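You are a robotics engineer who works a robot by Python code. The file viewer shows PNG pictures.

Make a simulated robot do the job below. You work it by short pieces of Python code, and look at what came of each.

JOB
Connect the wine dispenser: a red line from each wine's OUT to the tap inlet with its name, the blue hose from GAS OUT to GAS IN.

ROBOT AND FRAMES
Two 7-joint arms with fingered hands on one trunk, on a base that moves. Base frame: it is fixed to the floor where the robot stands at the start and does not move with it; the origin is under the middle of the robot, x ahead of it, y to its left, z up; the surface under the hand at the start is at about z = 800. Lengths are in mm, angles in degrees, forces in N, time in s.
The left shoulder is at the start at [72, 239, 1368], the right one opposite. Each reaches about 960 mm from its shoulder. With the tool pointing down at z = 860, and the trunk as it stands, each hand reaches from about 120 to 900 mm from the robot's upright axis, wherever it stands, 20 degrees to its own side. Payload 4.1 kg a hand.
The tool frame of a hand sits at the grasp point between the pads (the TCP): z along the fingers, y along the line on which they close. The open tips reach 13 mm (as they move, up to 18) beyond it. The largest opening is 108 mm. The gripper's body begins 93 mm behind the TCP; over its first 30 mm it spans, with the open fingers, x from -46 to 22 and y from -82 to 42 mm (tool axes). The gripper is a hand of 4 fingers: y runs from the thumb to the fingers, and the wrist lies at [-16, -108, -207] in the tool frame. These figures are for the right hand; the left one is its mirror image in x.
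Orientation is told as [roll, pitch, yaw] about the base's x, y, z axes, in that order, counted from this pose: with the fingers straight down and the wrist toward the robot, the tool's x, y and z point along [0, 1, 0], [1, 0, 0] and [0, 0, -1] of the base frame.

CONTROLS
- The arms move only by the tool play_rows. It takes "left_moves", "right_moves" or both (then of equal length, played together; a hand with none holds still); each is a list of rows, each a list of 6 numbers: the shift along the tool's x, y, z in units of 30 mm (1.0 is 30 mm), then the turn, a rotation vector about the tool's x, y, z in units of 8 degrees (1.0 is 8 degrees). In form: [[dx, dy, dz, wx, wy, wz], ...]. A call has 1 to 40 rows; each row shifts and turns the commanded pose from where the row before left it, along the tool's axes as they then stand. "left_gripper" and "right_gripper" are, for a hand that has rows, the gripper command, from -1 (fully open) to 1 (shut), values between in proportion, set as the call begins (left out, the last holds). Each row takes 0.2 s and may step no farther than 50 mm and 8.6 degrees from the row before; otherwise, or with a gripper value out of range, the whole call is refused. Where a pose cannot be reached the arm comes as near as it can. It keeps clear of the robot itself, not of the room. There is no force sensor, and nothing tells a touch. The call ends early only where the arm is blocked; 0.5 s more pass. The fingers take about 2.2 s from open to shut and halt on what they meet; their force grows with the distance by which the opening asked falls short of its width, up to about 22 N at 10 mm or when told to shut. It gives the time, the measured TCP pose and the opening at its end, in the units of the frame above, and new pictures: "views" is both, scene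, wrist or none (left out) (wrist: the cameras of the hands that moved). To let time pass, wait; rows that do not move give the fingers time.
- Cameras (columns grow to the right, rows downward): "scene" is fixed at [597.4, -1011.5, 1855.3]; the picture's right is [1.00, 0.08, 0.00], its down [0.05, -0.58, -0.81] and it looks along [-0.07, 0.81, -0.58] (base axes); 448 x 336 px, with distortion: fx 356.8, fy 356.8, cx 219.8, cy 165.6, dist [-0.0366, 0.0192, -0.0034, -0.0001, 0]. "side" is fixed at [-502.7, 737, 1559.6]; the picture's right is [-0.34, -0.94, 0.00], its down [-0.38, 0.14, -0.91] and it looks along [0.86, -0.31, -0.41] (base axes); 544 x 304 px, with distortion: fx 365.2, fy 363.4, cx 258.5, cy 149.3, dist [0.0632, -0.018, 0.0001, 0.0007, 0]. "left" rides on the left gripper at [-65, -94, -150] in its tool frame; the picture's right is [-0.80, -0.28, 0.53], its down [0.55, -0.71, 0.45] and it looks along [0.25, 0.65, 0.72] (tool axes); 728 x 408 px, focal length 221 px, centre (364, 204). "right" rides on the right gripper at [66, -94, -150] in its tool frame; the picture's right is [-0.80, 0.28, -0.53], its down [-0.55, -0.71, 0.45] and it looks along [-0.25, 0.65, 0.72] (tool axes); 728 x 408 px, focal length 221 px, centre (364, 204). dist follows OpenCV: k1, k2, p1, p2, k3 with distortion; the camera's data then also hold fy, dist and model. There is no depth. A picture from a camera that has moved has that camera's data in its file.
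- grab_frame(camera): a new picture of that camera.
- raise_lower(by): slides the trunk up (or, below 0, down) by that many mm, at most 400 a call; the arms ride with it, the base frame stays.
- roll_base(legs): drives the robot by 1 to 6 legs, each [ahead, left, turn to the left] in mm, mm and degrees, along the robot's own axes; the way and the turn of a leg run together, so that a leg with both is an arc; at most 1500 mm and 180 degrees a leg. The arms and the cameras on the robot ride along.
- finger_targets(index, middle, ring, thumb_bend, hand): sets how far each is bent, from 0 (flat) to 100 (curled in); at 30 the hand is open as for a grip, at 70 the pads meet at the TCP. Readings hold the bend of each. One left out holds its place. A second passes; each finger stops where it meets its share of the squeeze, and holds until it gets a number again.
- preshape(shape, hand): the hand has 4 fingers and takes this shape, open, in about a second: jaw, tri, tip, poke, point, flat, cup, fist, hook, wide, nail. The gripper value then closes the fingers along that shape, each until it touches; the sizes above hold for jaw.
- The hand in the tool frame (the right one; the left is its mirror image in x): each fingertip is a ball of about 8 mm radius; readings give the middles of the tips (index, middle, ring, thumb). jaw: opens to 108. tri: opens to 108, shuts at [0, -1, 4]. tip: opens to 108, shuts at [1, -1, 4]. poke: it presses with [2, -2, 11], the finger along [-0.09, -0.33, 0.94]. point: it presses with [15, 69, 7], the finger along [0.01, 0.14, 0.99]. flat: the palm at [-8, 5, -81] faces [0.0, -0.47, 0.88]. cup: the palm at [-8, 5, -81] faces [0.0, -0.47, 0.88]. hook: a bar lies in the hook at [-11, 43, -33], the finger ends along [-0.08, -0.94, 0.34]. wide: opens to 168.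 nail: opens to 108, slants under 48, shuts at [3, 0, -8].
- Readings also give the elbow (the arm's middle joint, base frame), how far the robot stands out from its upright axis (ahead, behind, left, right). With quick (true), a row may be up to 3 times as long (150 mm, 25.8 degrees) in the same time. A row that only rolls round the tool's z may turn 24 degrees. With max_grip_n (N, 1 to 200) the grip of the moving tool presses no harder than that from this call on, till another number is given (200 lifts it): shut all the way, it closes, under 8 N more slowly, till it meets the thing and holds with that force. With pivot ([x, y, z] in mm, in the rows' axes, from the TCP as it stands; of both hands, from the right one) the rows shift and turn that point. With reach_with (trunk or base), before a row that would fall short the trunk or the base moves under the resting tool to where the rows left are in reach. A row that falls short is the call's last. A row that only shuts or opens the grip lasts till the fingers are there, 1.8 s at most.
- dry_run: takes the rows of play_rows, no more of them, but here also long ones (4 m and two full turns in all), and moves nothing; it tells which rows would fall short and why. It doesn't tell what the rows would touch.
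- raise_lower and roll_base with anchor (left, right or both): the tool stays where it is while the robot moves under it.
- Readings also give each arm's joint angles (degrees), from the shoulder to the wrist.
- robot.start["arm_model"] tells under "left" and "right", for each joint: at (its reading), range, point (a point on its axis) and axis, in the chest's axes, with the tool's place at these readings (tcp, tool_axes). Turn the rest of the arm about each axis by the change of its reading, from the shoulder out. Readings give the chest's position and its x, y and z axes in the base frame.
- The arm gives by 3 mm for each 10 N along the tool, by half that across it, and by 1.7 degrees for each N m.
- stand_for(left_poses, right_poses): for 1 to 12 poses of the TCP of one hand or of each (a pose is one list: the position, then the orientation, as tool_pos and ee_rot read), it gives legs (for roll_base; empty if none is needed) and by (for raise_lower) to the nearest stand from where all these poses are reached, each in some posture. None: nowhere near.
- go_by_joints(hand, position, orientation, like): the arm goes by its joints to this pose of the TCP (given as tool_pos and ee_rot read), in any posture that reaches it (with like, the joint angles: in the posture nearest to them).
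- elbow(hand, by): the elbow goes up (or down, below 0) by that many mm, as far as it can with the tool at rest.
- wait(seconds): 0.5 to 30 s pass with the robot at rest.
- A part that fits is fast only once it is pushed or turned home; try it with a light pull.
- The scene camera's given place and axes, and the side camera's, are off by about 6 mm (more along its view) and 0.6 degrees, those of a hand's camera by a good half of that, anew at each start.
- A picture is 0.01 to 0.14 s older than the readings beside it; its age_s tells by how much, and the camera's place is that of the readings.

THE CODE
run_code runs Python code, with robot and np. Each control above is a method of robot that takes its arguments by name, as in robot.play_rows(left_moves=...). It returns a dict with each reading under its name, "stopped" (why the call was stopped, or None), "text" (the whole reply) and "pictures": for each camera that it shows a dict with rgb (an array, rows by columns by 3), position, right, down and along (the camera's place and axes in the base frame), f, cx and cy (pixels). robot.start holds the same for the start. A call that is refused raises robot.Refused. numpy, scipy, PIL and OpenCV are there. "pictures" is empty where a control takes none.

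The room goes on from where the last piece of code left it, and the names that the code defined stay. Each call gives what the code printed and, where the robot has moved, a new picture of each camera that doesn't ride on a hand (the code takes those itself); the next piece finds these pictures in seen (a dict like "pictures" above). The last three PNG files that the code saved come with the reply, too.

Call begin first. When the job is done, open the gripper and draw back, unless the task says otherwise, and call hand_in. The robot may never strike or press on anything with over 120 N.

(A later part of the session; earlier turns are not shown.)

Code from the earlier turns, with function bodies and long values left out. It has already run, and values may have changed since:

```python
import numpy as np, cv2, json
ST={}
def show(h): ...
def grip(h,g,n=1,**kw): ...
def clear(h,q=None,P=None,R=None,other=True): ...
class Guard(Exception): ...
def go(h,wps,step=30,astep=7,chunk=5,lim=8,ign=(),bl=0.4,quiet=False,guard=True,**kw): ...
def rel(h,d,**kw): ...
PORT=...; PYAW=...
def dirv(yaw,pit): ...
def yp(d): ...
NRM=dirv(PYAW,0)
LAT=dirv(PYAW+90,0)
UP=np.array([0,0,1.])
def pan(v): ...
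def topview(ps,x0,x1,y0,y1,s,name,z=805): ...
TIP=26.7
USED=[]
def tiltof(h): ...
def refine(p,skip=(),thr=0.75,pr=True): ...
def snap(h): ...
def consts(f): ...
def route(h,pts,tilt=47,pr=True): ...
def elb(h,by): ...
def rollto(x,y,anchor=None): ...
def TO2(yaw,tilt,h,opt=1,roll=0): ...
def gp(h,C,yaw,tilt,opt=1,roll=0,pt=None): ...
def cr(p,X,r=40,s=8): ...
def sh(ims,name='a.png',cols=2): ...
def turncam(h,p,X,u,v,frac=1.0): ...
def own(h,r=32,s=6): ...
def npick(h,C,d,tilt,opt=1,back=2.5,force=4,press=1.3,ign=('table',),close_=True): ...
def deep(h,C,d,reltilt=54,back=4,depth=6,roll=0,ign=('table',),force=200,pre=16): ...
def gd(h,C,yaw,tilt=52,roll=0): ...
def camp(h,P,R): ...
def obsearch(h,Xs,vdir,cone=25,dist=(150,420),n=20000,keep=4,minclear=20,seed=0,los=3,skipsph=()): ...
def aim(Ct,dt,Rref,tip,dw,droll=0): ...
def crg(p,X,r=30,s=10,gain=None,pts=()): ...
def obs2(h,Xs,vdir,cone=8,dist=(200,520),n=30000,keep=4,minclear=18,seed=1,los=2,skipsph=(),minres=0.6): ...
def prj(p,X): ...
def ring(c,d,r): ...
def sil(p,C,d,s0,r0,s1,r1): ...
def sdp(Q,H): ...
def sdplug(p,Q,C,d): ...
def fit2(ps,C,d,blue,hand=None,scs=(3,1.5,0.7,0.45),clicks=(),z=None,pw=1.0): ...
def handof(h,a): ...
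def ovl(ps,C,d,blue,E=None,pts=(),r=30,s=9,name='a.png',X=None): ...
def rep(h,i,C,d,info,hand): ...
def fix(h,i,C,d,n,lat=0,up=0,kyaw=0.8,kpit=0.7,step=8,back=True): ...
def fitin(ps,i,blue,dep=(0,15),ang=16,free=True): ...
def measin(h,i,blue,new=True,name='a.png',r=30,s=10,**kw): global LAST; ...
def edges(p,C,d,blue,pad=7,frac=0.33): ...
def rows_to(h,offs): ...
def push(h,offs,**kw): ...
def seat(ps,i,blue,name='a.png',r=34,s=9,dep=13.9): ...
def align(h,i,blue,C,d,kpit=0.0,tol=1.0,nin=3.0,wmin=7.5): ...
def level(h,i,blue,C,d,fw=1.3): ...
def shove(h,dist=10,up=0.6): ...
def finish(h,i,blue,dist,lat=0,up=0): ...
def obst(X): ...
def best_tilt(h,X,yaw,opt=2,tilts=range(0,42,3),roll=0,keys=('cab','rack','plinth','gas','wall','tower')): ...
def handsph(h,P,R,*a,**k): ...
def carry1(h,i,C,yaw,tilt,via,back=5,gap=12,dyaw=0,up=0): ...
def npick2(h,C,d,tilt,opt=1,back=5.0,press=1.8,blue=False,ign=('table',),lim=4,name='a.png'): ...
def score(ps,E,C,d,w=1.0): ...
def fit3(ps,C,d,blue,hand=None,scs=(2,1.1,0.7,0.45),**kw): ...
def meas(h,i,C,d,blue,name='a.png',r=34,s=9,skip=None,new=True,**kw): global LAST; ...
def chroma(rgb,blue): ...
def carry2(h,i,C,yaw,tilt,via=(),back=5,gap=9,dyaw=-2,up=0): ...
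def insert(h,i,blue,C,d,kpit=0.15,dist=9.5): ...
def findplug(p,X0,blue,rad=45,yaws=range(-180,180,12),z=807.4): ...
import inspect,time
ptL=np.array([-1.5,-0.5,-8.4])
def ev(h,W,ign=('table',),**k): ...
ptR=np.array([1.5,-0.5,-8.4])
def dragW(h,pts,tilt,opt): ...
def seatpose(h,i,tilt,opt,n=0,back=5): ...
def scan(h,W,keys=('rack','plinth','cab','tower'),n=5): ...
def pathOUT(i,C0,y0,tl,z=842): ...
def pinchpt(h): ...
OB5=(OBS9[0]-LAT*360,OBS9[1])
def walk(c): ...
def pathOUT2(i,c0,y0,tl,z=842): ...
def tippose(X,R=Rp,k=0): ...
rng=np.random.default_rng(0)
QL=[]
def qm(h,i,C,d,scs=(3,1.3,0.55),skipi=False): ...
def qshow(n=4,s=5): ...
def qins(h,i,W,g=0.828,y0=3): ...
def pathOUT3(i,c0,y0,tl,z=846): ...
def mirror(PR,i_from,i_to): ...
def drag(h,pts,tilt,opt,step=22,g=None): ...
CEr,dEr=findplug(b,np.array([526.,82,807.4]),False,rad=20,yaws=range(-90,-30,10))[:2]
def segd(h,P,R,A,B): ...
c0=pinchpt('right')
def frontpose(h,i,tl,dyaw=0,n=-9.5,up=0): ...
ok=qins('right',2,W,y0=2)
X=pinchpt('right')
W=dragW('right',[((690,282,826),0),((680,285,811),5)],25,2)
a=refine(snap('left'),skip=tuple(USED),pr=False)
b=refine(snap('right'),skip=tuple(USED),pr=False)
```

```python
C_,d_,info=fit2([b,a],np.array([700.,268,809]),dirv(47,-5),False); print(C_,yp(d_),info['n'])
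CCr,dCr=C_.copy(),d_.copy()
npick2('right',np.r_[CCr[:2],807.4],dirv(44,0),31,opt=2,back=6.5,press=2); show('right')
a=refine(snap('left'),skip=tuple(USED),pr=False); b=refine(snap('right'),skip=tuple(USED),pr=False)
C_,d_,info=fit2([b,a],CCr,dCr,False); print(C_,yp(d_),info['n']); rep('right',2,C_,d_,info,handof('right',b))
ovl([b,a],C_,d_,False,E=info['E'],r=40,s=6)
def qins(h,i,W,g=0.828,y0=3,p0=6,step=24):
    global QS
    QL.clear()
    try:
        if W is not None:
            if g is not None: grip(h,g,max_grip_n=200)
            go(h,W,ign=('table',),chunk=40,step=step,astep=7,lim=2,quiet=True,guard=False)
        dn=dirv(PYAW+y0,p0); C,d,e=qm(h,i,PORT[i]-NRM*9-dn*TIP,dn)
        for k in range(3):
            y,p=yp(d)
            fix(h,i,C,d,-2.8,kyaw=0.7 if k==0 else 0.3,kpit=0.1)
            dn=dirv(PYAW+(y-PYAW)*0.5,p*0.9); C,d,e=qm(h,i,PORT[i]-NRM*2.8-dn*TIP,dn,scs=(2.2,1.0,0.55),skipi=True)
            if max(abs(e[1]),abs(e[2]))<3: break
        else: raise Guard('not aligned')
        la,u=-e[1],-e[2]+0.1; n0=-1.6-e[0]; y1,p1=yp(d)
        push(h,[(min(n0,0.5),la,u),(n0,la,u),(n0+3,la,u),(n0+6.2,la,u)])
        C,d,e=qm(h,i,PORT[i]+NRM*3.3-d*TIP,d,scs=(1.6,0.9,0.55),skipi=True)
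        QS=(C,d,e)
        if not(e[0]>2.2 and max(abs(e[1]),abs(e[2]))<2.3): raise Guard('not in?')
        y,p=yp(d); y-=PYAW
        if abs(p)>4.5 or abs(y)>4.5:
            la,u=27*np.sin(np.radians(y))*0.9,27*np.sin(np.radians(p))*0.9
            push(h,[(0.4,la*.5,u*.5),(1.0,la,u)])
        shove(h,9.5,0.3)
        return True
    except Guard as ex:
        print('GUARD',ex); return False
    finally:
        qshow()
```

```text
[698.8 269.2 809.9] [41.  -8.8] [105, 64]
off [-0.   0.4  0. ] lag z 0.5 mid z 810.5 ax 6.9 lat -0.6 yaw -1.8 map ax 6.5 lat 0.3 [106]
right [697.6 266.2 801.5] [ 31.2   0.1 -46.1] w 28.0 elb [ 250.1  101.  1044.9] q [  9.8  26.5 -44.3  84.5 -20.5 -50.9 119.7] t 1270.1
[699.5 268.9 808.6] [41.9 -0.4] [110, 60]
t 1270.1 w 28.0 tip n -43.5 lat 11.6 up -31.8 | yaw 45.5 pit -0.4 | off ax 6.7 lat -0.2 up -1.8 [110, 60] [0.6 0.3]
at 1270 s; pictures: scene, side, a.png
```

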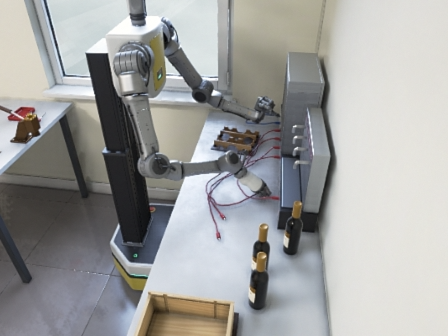

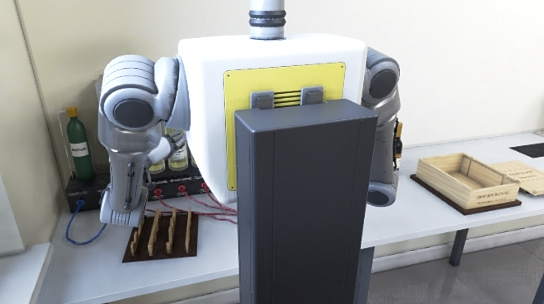

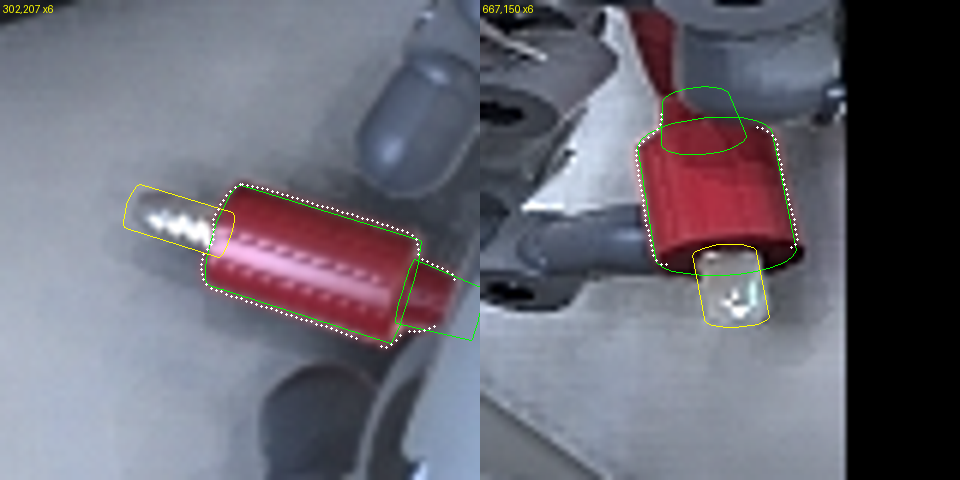

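```python
c0=pinchpt('right')
W=dragW('right',[((c0[0]+1,c0[1],822),43),((708,270,836),15)],31,2)+[frontpose('right',2,31,-8,n=-11)]
print(ev('right',W))
ok=qins('right',2,W,y0=3,p0=8); print(ok)
```

```text
err 0 marg 23 clear 34 ('plinth', 15, 8) q [ 22.   1. -31.  63. -34. -91. 149.] elb [ 323.  267. 1040.]
t 1273.4 w 11.4 tip n -8.5 lat 2.0 up 2.2 | yaw 2.7 pit 7.7 | off ax 7.4 lat -1.2 up -1.7 [92, 49] [0.1 0.1]
t 1276.1 w 12.6 tip n -3.7 lat 1.9 up 0.9 | yaw 4.6 pit 8.3 | off ax 7.8 lat -0.1 up -0.6 [94, 54] [0.1 0.2]
lag [-1.8 -0.  -1.6] w 13.0
t 1277.6 w 13.0 tip n 3.9 lat -1.4 up -0.4 | yaw 2.3 pit 7.6 | off ax 6.9 lat 0.1 up -0.5 [104, 51] [ 0.1 -0. ]
lag [-1.6  1.1 -1.6] w 12.4
lag [-4.5  0.1 -1.4] w 10.5
True
at 1281 s; pictures: scene, side, t.png, a.png
```

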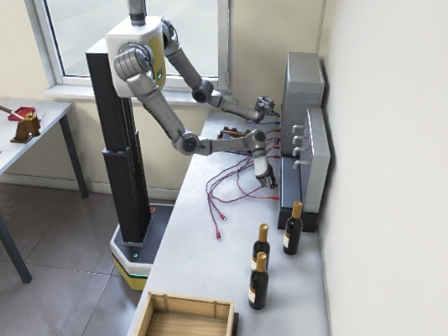

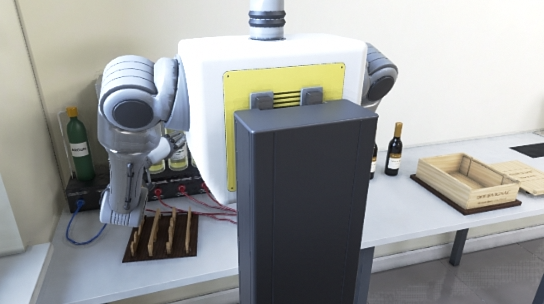

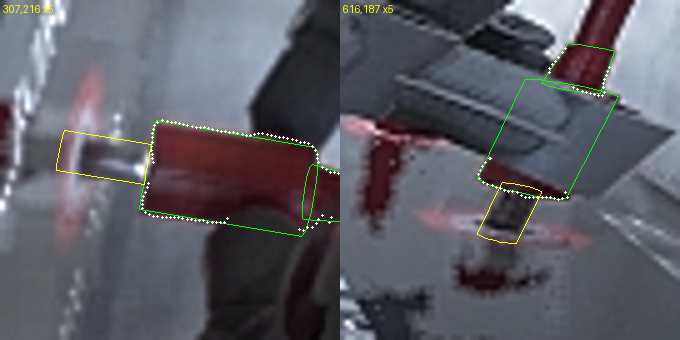

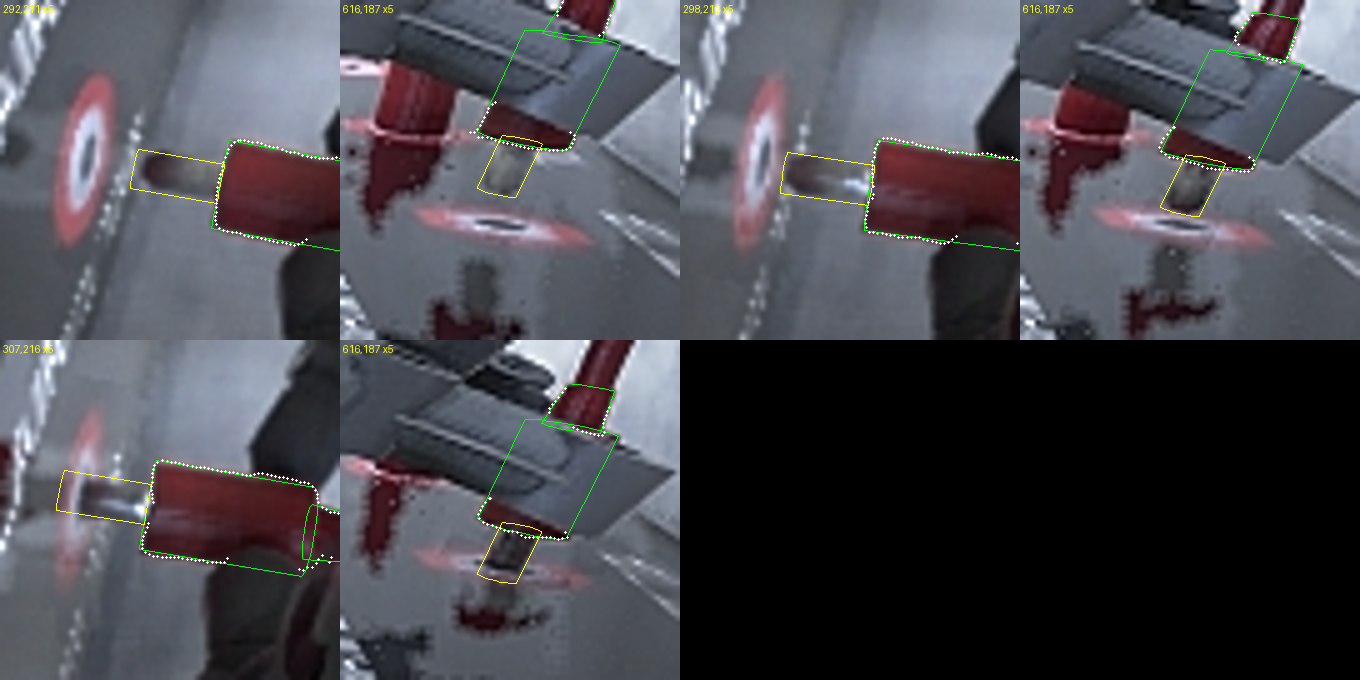

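```python
C1,d1,e=measin('right',2,False,dep=(3,14),ang=10,name='a.png')
```

```text
t 1280.5 w 10.5 tip n 8.4 lat 1.9 up 0.5 | yaw 3.8 pit 2.2 | off ax 5.6 lat 0.2 up -0.3 [81, 39] [-0. -0.]
at 1281 s; pictures: a.png
```

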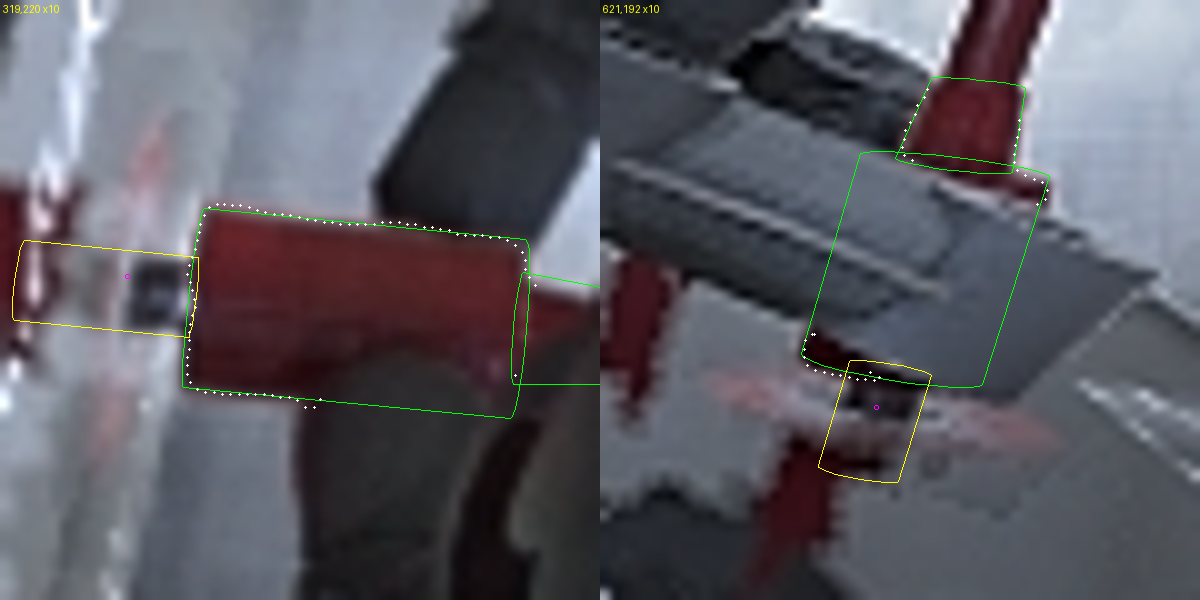

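```python
finish('right',2,False,7.5)
```

```text
lag [-7.2  1.1 -1.9] w 11.2
lag [-3.7  1.2 -2.4] w 11.0
tCla gap -3.0 lat 0.9 up -0.4 [79, 35]
at 1285 s; pictures: scene, side, a.png
```

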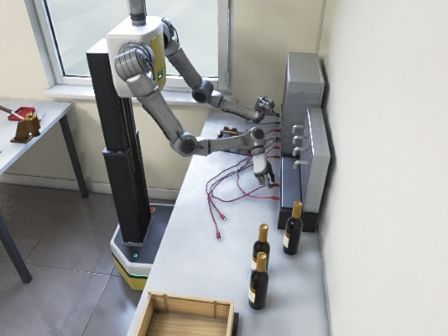

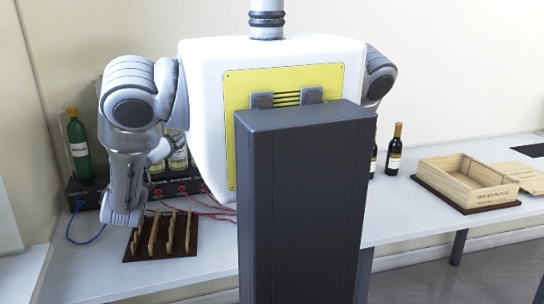

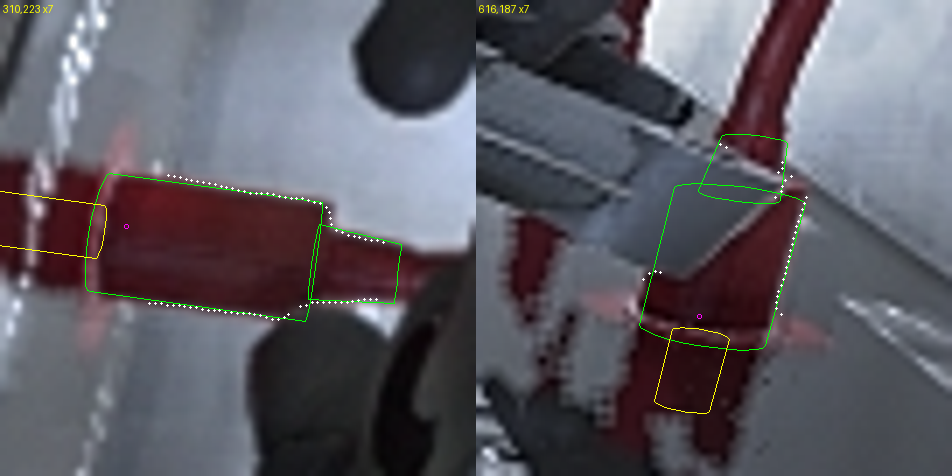

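```python
USED.append(2)
rel('right',UP*50-NRM*40,ign=('table','plinth'),quiet=True)
O3=mirror(OB5,5,3); print(ev('left',[O3]))
go('left',[O3],quiet=True)
P,R=gp('right',CEr+UP*2,-42,31,2,pt=ptR)
W=[(np.array([580.,150,890]),gp('right',CEr,-15,31,2)[1]),(P+UP*35-dEr*35,R)]; print(ev('right',W))
go('right',W,quiet=True,ign=('table',)); show('right')
b=refine(snap('right'),skip=tuple(USED),pr=True)
topview([b],400,750,-100,300,2.4,'b.png',z=805)
C_,d_,info=fit2([b],CEr,dEr,False,z=807.4); print(C_,yp(d_),info['n'])
ovl([b],C_,d_,False,E=info['E'],r=50,s=5)
```

```text
err 0 marg 22 clear 30 ('cab', 15, 3) q [ 28.  18.  -8.  41. -41.  93.  16.] elb [ 376.  823. 1084.]
err 0 marg 9 clear 78 ('plinth', 15, 0) q [  -4.    5.  -18.   94.  -40. -106.  154.] elb [ 156.  222. 1005.]
right [503.2 108.2 836.5] [  31.3    0.  -132.1] w 26.0 elb [ 150.3  221.  1003.5] q [  -4.9    5.8  -18.7   94.1  -39.7 -106.   154.5] t 1290.9
refine: no landmarks
[520.2  82.7 807.4] [-56.9  -0.9] [92]
at 1291 s; pictures: scene, side, b.png, a.png
```

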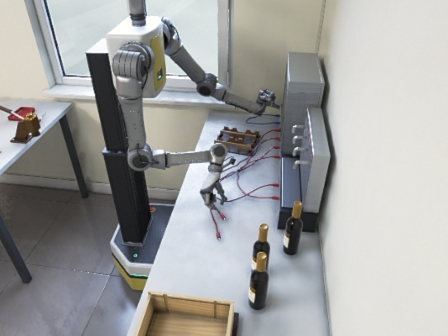

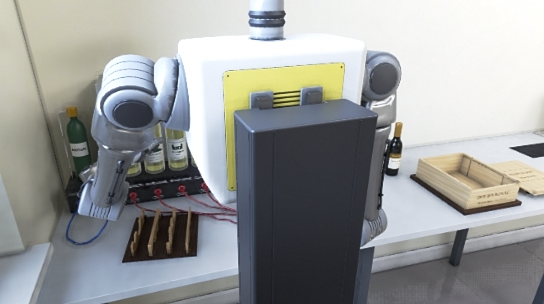

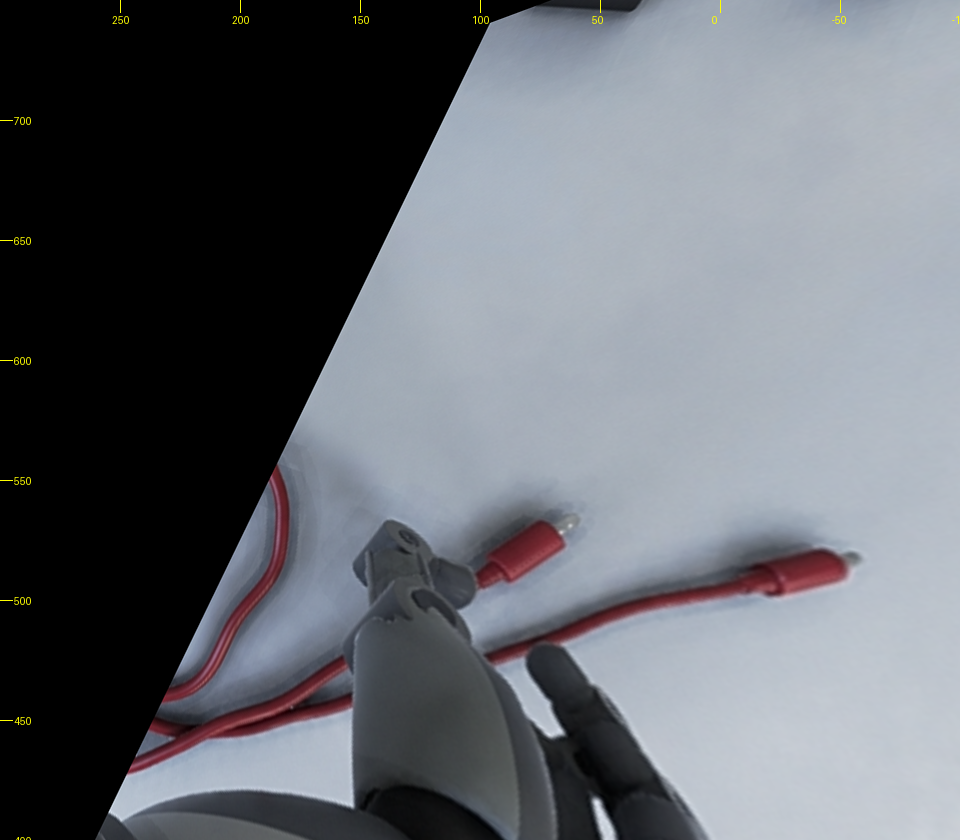

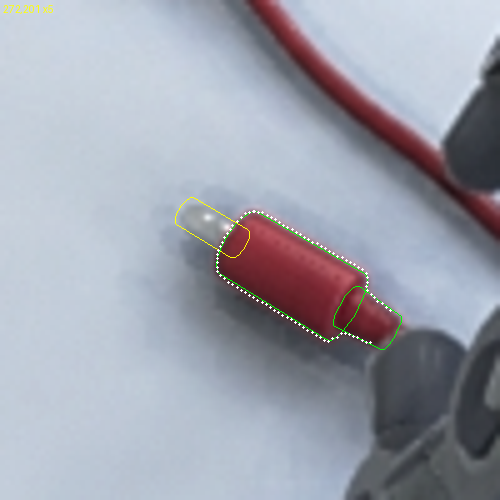

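```python
CEr,dEr=C_.copy(),d_.copy()
npick2('right',CEr,dirv(-52,0),31,opt=2,back=6,press=3); show('right')
c0=pinchpt('right')
pts=[((c0[0]+2,c0[1],824),-50),((548,150,834),-20),((575,255,836),10),((630,335,832),15),((678,362,822),8),((680,363,810),8)]
print(ev('right',dragW('right',pts,31,2)))
```

```text
off [1.1 0.2 0. ] lag z 1.1 mid z 809.6 ax 5.7 lat 1.7 yaw -3.5 map ax 5.6 lat 1.6 [105]
right [516.1  85.9 801.9] [  30.9   -0.1 -142.1] w 26.8 elb [ 195.6  231.6 1007.2] q [   1.     4.2  -13.    82.   -36.4 -105.3  162.1] t 1293.2
err 0 marg 13 clear 74 ('plinth', 14, 17) q [ 14.   0. -41.  68. -38. -82. 144.] elb [ 274.  270. 1023.]
at 1293 s; pictures: scene, side, a.png
```

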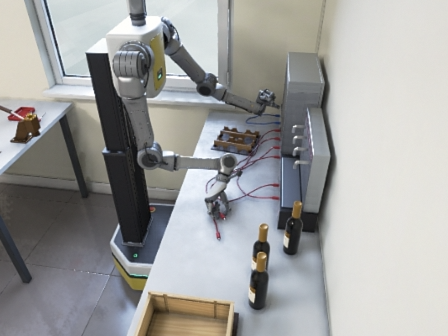

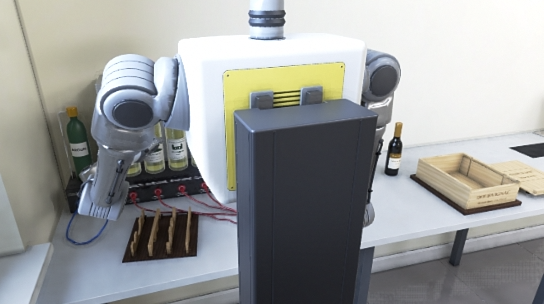

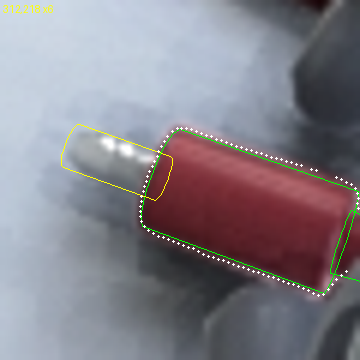

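```python
drag('right',pts,31,2,g=0.828,step=24)
a=refine(snap('left'),skip=tuple(USED),pr=False); b=refine(snap('right'),skip=tuple(USED),pr=False)
c0=pinchpt('right'); dn=dirv(12,0)
C_,d_,info=fit2([b,a],np.r_[(c0+dn*6)[:2],808],dn,False); print(C_,yp(d_),info['n']); rep('right',3,C_,d_,info,handof('right',b))
ovl([b,a],C_,d_,False,E=info['E'],r=40,s=6)
```

```text
err 0 marg 13 clear 74 ('plinth', 14, 17) q [ 14.   0. -41.  68. -38. -82. 144.] elb [ 274.  270. 1023.]
w 11.9 t 1298.4
[687.  363.8 808.3] [ 7.6 -1.5] [92, 73]
t 1298.4 w 11.9 tip n -54.5 lat 1.7 up -32.7 | yaw 11.2 pit -1.5 | off ax 7.2 lat 0.2 up -1.1 [92, 73] [0.6 0.4]
at 1298 s; pictures: scene, side, a.png
```

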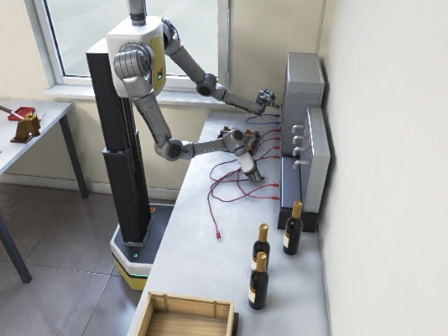

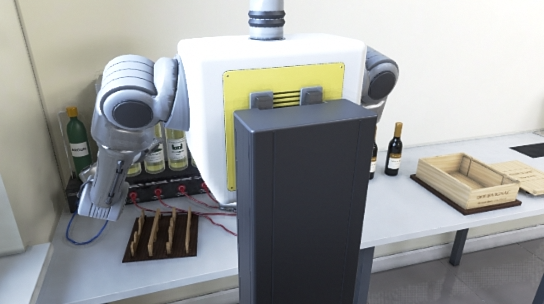

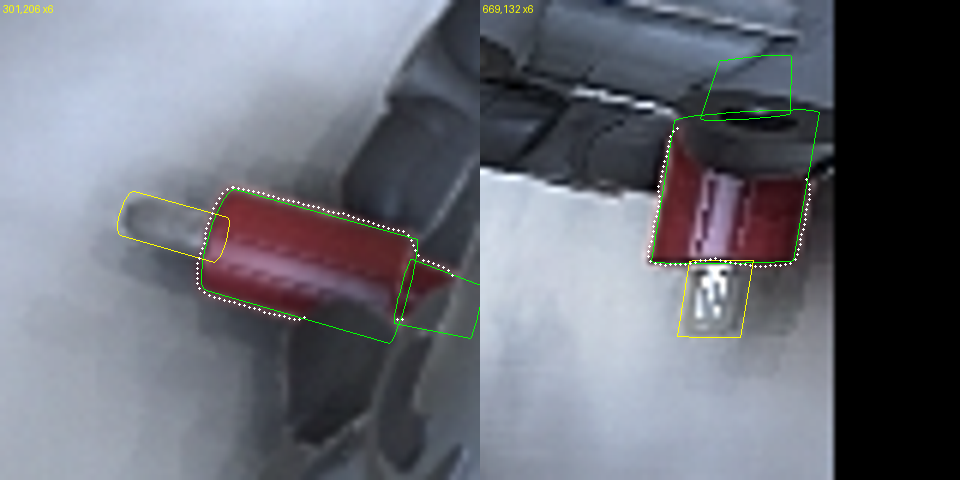

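```python
for dy in (0,-4,-8):
    P,R=frontpose('right',3,31,dy,n=13)
    print(dy,{k:(round(v[0]),v[1]) for k,v in clear('right',P=P,R=R,other=False).items() if k in('tower','plinth','cab')})
W=dragW('right',[((c0[0]+6,c0[1],824),6),((712,364,838),0)],32,2)+[frontpose('right',3,32,-1,n=-11.5)]
print(ev('right',W))
ok=qins('right',3,W,g=None,y0=2,p0=6); print(ok)
```

```text
0 {'plinth': (10, 14), 'cab': (23, 0), 'tower': (97, 0)}
-4 {'plinth': (10, 15), 'cab': (16, 0), 'tower': (93, 0)}
-8 {'plinth': (9, 15), 'cab': (8, 0), 'tower': (90, 0)}
err 0 marg 17 clear 35 ('plinth', 14, 2) q [ 24.  -6. -35.  57. -37. -88. 150.] elb [ 328.  315. 1049.]
t 1299.7 w 11.7 tip n -8.3 lat 2.2 up 1.5 | yaw 6.3 pit 11.8 | off ax 7.6 lat -1.5 up -4.9 [96, 49] [0.2 0.4]
t 1302.4 w 10.3 tip n -1.9 lat 2.3 up -1.3 | yaw 4.1 pit 8.5 | off ax 7.1 lat -0.3 up -4.0 [91, 49] [0.1 0.2]
lag [ 0.7 -0.5  1.1] w 9.4
t 1305.3 w 9.4 tip n 3.9 lat 1.1 up -4.7 | yaw 5.9 pit -1.1 | off ax 7.3 lat -1.1 up -5.4 [14, 0] [-0.2  0. ]
GUARD lost?
False
at 1306 s; pictures: scene, side, t.png, a.png
```

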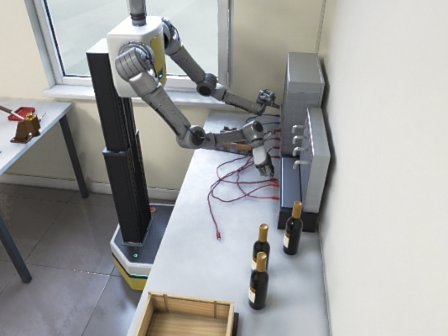

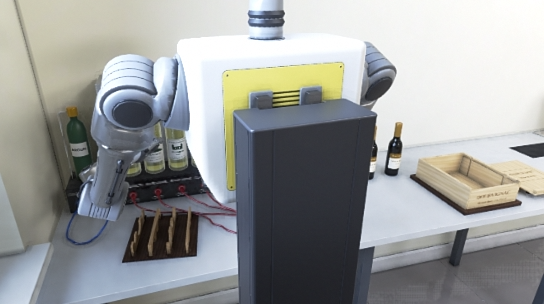

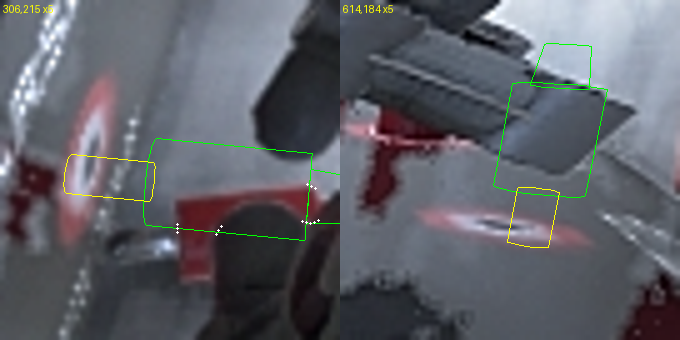

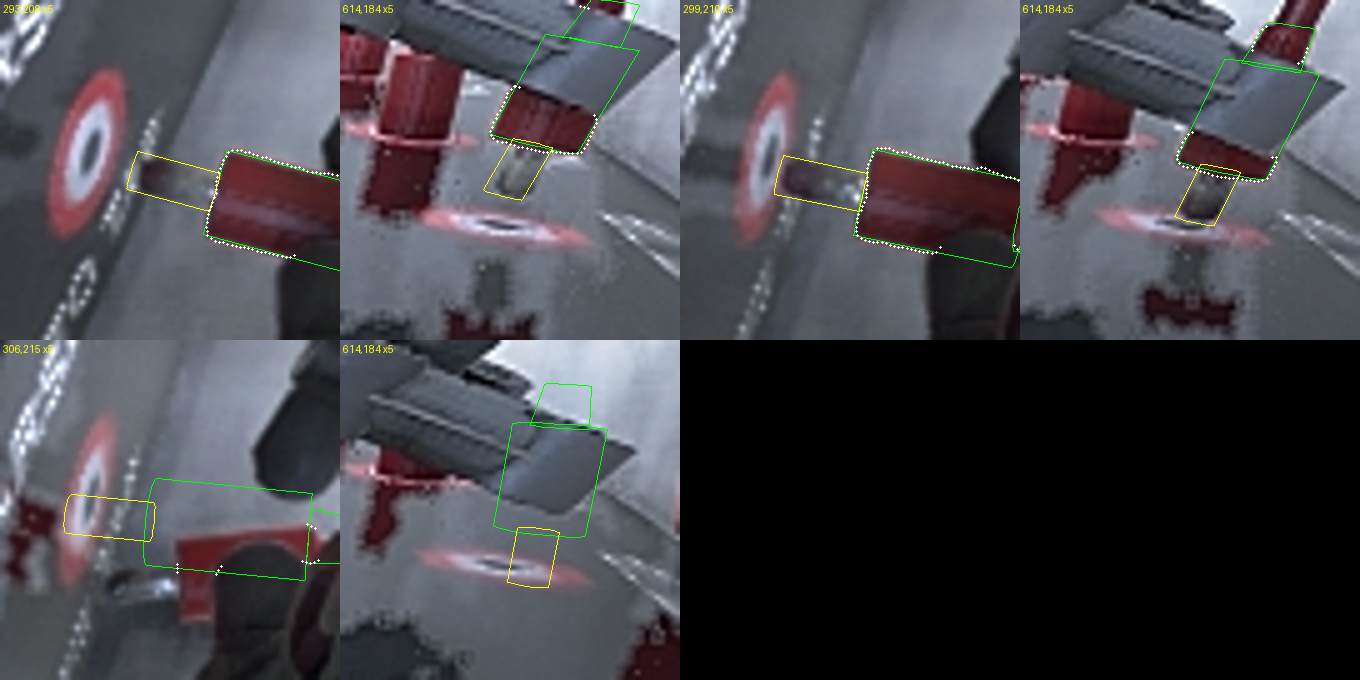

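```python
rel('right',-NRM*25+UP*8,ign=('table','plinth'),quiet=True)
grip('right',0.48,max_grip_n=200)
rel('right',-NRM*45+UP*10-LAT*15,quiet=True)
a=refine(snap('left'),skip=tuple(USED),pr=False); b=refine(snap('right'),skip=tuple(USED),pr=False)
topview([b],560,800,230,500,3,'b.png',z=805)
C_,d_=findplug(b,np.array([735.,372,807.4]),False,rad=35,yaws=range(-30,70,10))[:2]
C_,d_,info=fit2([b,a],C_,d_,False); print(C_,yp(d_),info['n'])
ovl([b,a],C_,d_,False,E=info['E'],r=40,s=6)
```

```text
plug [742.8 354.8 807.4] [15.5 -0.5] [106]
[742.4 355.1 808.1] [15.3 -0.2] [108, 99]
at 1308 s; pictures: scene, side, b.png, a.png
```

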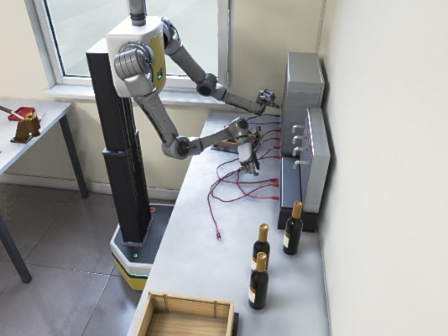

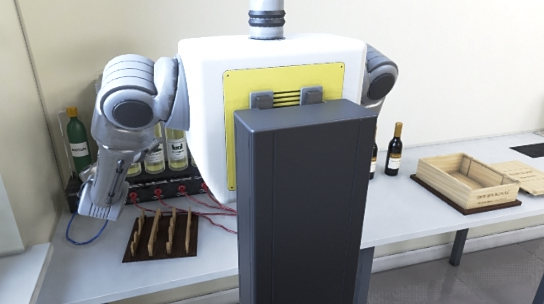

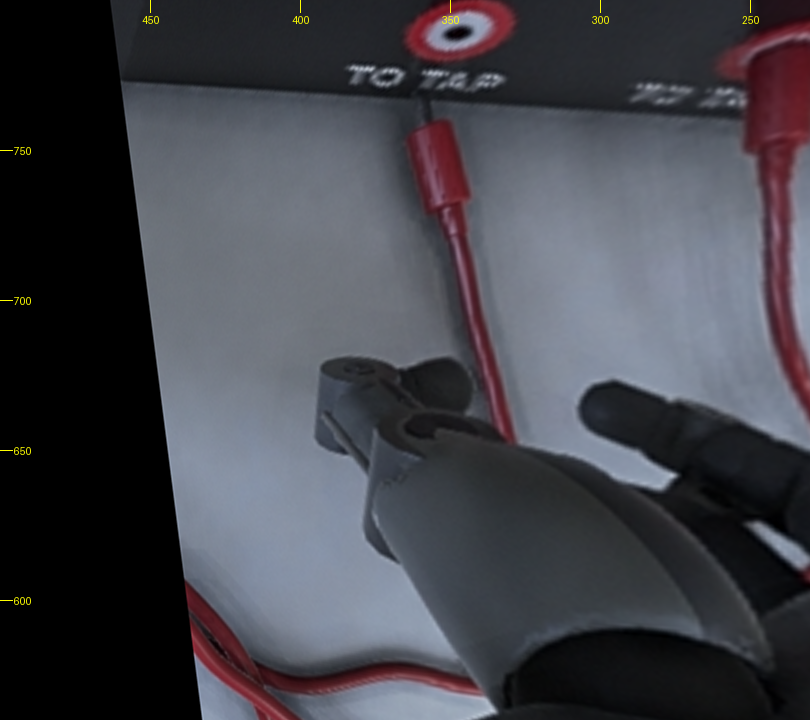

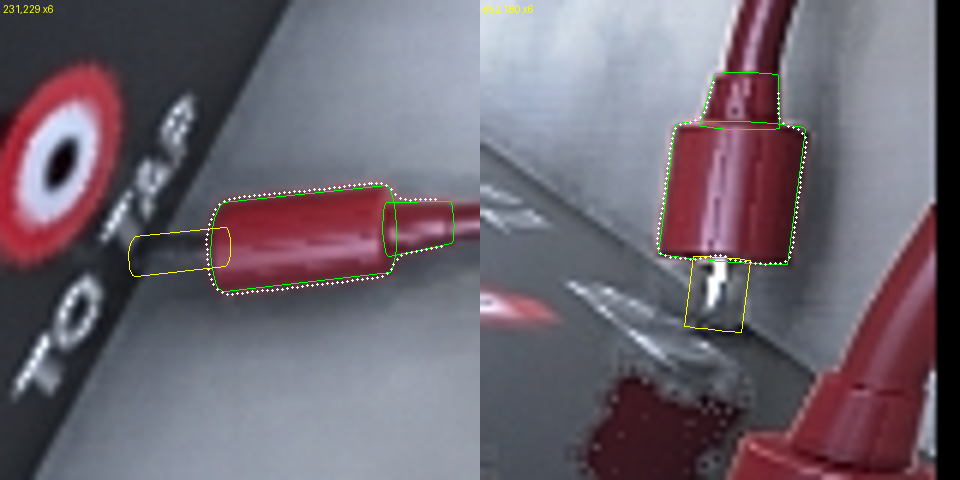

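```python
CEr,dEr=np.r_[C_[:2],807.4],dirv(yp(d_)[0],0)
for y in (15,8):
  for tl in (26,31):
    P,R=gp('right',np.r_[CEr[:2],809.5]-dEr*5.5,y,tl,2,pt=ptR)
    print(y,tl,{k:(round(v[0]),v[1]) for k,v in clear('right',P=P,R=R,other=False).items() if k in('tower','plinth','cab')},'Cplug',segd('right',P,R,PORT[2],PORT[2]-NRM*36),'Ccord',segd('right',P,R,PORT[2]-NRM*36,np.array([670,260,825.])))
```

```text
15 26 {'plinth': (14, 14), 'cab': (52, 0), 'tower': (119, 0)} Cplug (19, 10) Ccord (19, 10)
15 31 {'plinth': (14, 14), 'cab': (66, 0), 'tower': (124, 10)} Cplug (18, 10) Ccord (18, 10)
8 26 {'plinth': (17, 14), 'cab': (40, 0), 'tower': (112, 0)} Cplug (19, 10) Ccord (19, 10)
8 31 {'plinth': (17, 14), 'cab': (54, 0), 'tower': (121, 0)} Cplug (19, 10) Ccord (19, 10)
at 1308 s; pictures: none, as the robot has not moved
```

```python
npick2('right',CEr,dirv(14,0),30,opt=2,back=5.5,press=3.5); show('right')
a=refine(snap('left'),skip=tuple(USED),pr=False); b=refine(snap('right'),skip=tuple(USED),pr=False)
C_,d_,info=fit2([b,a],CEr+UP*0.7,dEr,False); print(C_,yp(d_),info['n']); rep('right',3,C_,d_,info,handof('right',b))
ovl([b,a],C_,d_,False,E=info['E'],r=40,s=6)
```

```text
off [ 0.2 -1.   0. ] lag z 1.1 mid z 809.4 ax 5.6 lat 0.3 yaw 1.4 map ax 5.4 lat 0.8 [88]
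right [739.8 354.4 801. ] [ 30.4   0.1 -76. ] w 28.8 elb [ 339.2  229.8 1048.9] q [ 24.4   8.4 -51.9  64.5 -22.5 -78.7 146.6] t 1310.7
[742.4 355.1 807.7] [14.6 -0.9] [95, 67]
t 1310.7 w 28.8 tip n 0.6 lat -0.3 up -33.0 | yaw 18.3 pit -0.9 | off ax 5.4 lat 0.8 up -1.7 [95, 67] [0.7 0.4]
at 1311 s; pictures: scene, side, a.png
```

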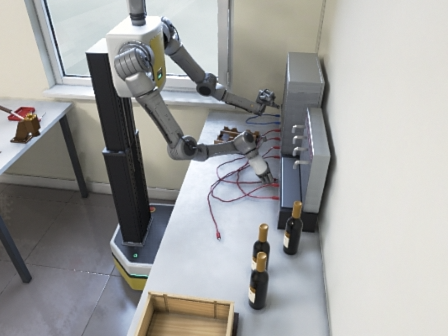

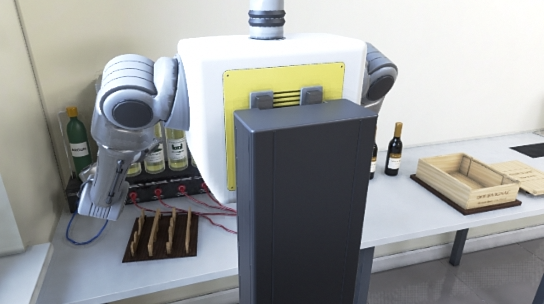

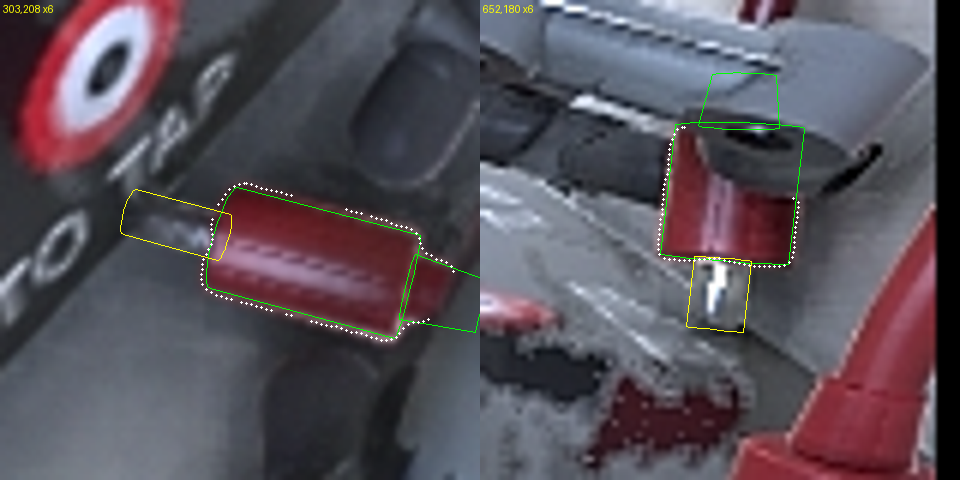

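```python
c0=pinchpt('right')
W=dragW('right',[((c0[0]-9,c0[1],816),13),((726,360,832),4)],31,2)+[frontpose('right',3,32,-3,n=-9.5,up=-1)]
print(ev('right',W))
ok=qins('right',3,W,y0=3,p0=8,step=14); print(ok)
```

```text
err 0 marg 14 clear 24 ('plinth', 14, 0) q [ 28.  -1. -46.  57. -24. -94. 158.] elb [ 354.  290. 1059.]
t 1313.0 w 12.9 tip n -9.1 lat -1.7 up -1.7 | yaw 2.5 pit 5.9 | off ax 5.4 lat -0.6 up -2.5 [89, 47] [0.2 0.3]
t 1315.1 w 12.5 tip n -2.4 lat 3.1 up 0.5 | yaw 5.4 pit 8.7 | off ax 5.5 lat -1.1 up -3.4 [88, 56] [-0.   0.1]
t 1317.3 w 11.4 tip n -2.8 lat 1.5 up 0.4 | yaw 5.2 pit 10.8 | off ax 5.0 lat -0.3 up -5.5 [75, 63] [ 0.2 -0. ]
lag [-0.3  0.2 -1.1] w 8.5
t 1320.0 w 8.5 tip n 0.3 lat -1.7 up -1.3 | yaw 6.9 pit 15.7 | off ax -0.1 lat -2.6 up -6.7 [14, 13] [ 0. -0.]
GUARD lost?
False
at 1320 s; pictures: scene, side, t.png, a.png
```

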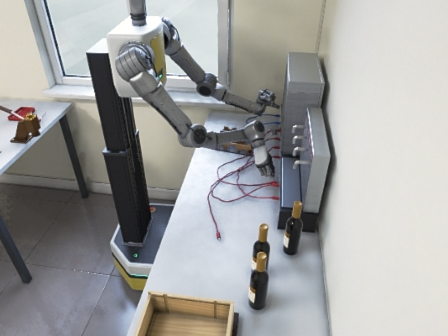

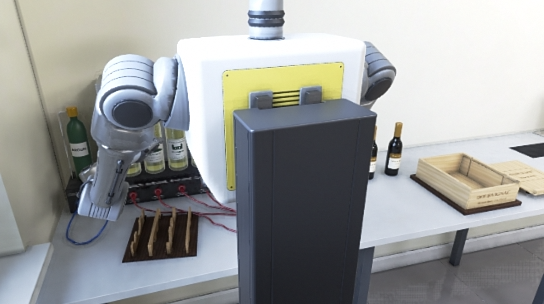

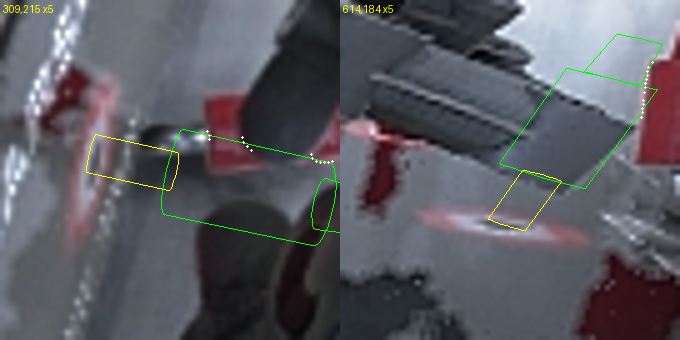

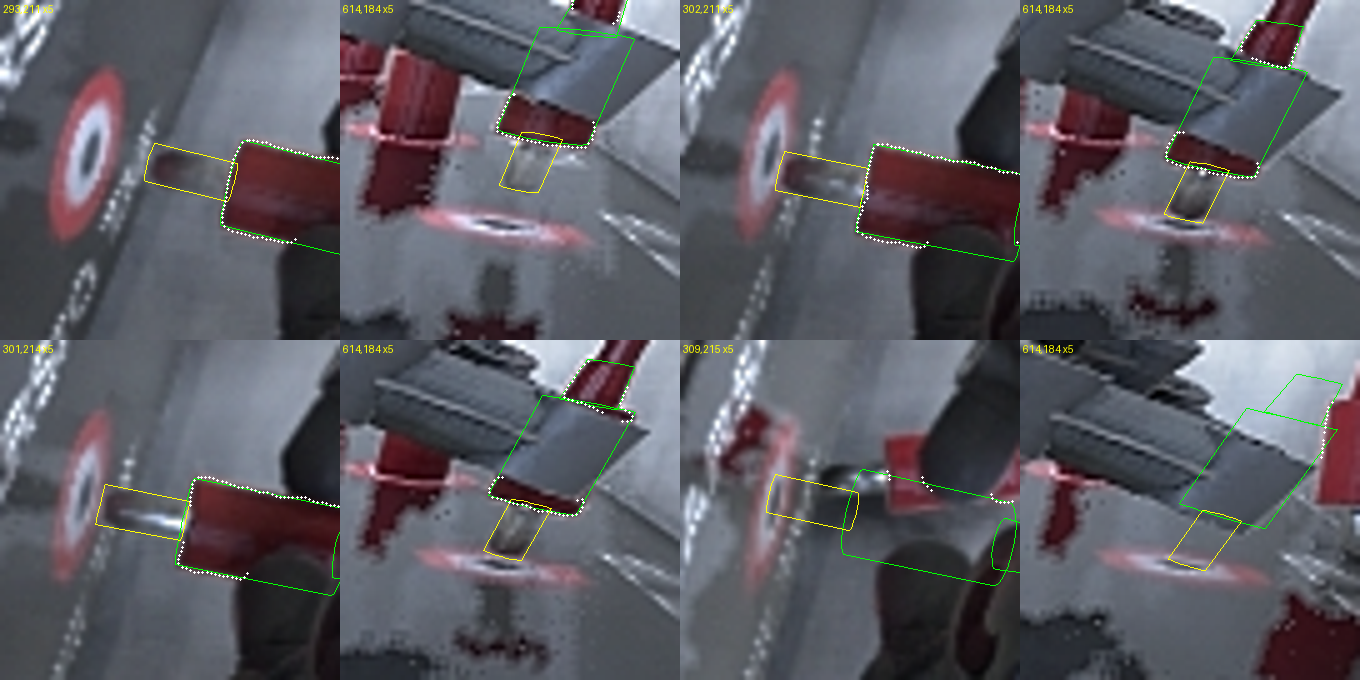

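```python
rel('right',-NRM*25+UP*8,ign=('table','plinth'),quiet=True)
grip('right',0.48,max_grip_n=200)
W=[(np.array([600.,300,930]),gp('right',CEr,20,25,2)[1]),(np.array([470.,250,960]),gp('right',CEr,60,10,2)[1])]; print(ev('right',W))
go('right',W,quiet=True,ign=('table',)); show('right')
a=refine(snap('left'),skip=tuple(USED),pr=False); b=refine(snap('right'),skip=tuple(USED),pr=False)
topview([b],330,800,50,600,2,'b.png',z=805)
```

```text
err 0 marg 4 clear 63 ('plinth', 14, 0) q [  2.  51. -60. 140. -13. -93. 103.] elb [ 186.  -32. 1125.]
right [468.  248.8 959.2] [ 10.2   0.4 -30.2] w 27.4 elb [ 182.1  -33.7 1131.3] q [  1.8  51.5 -59.9 140.7 -13.3 -92.  103.5] t 1325.7
at 1326 s; pictures: scene, side, b.png
```

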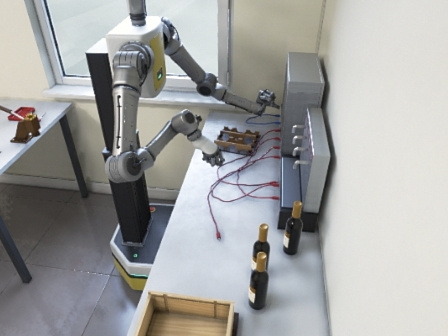

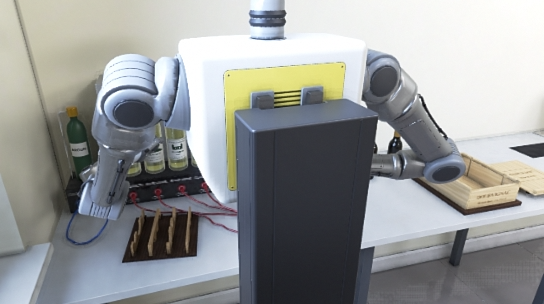

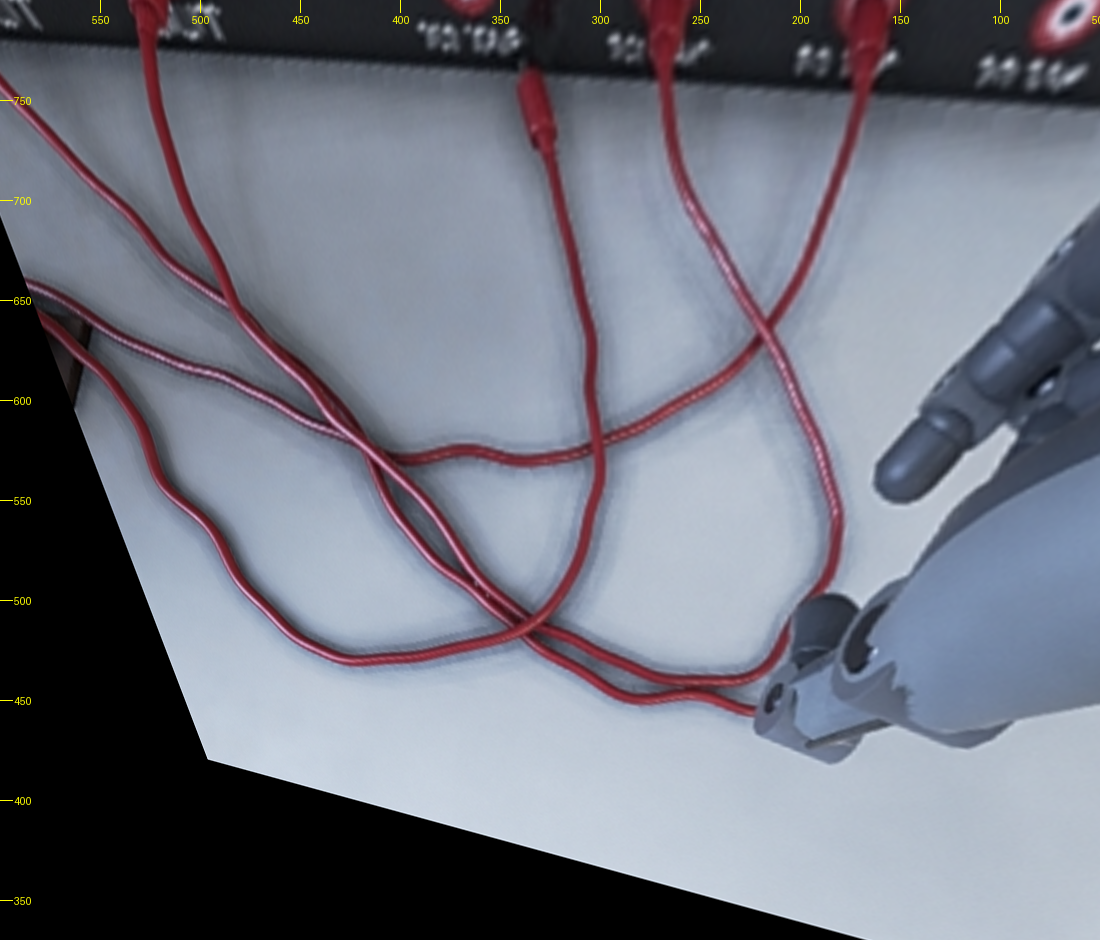

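```python
def ffit(ps,C,d,scs=(3,2,1.3,0.9,0.6,0.5,0.45),re=(0,2,4)):
    x=np.r_[C,yp(d)].astype(float); st=np.array([.15,.15,.15,.4,.4])
    def res(x,E): 
        dd=dirv(x[3],x[4]); return np.concatenate([sdplug(p,Q,x[:3],dd) for p,Q in zip(ps,E)])
    for it,sc in enumerate(scs):
        if it in re:
            E=[edges(p,x[:3],dirv(x[3],x[4]),False) for p in ps]
            E=[Q[np.abs(sdplug(p,Q,x[:3],dirv(x[3],x[4])))<max(3*sc,2.2)] if len(Q) else Q for p,Q in zip(ps,E)]
            if min(len(Q) for Q in E)<3: return x[:3],dirv(x[3],x[4]),dict(E=E,n=[len(Q) for Q in E],dil=np.zeros(2))
            ids=np.concatenate([np.full(len(Q),k) for k,Q in enumerate(E)])
            if it==0: dil=np.zeros(len(ps))
        r0=res(x,E); J=np.stack([(res(x+np.eye(5)[k]*st[k],E)-r0)/st[k] for k in range(5)]+[-(ids==k)*1. for k in range(len(ps))],1)
        dx=np.zeros(5+len(ps)); r=r0-dil[ids]
        for _ in range(6):
            w=1/(1+((r+J@dx)/sc)**2)
            H=J.T@(J*w[:,None])+np.diag([.02,.02,.02,.004,.004]+[25]*len(ps))
            g=J.T@(w*r)+np.r_[np.zeros(5),25*(dil-0.15)]
            dx=-np.linalg.solve(H,g)
        x+=dx[:5]; dil=dil+dx[5:]
    r=res(x,E)-dil[ids]
    return x[:3],dirv(x[3],x[4]),dict(E=E,n=[int((np.abs(r[ids==k])<1).sum()) for k in range(len(ps))],dil=np.round(dil,1))
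for a_,b_,C,d,info,i in QL[:3]:
    print('ref',pan(C+d*TIP-PORT[i]),np.round(yp(d),1))
    for k in range(4):
        dn=dirv(yp(d)[0]+rng.uniform(-5,5),yp(d)[1]+rng.uniform(-6,6)); Cn=C+rng.uniform(-3,3,3)*[0.7,0.8,1.2]
        t=time.time(); o=ffit([a_,b_],Cn,dn); print('   %.2f'%(time.time()-t),pan(o[0]+o[1]*TIP-PORT[i]),np.round(yp(o[1]),1),o[2]['n'])
```

```text
ref [-9.1 -1.7 -1.7] [-1.1  5.9]
Traceback (most recent call last):
  File "code330", line 26, in <module>
    t=time.time(); o=ffit([a_,b_],Cn,dn); print('   %.2f'%(time.time()-t),pan(o[0]+o[1]*TIP-PORT[i]),np.round(yp(o[1]),1),o[2]['n'])
                     ~~~~^^^^^^^^^^^^^^^
  File "code330", line 12, in ffit
    r0=res(x,E); J=np.stack([(res(x+np.eye(5)[k]*st[k],E)-r0)/st[k] for k in range(5)]+[-(ids==k)*1. for k in range(len(ps))],1)
                                                                                        ^^^^^^^^^
TypeError: The numpy boolean negative, the `-` operator, is not supported, use the `~` operator or the logical_not function instead.
at 1326 s; pictures: none, as the robot has not moved
```

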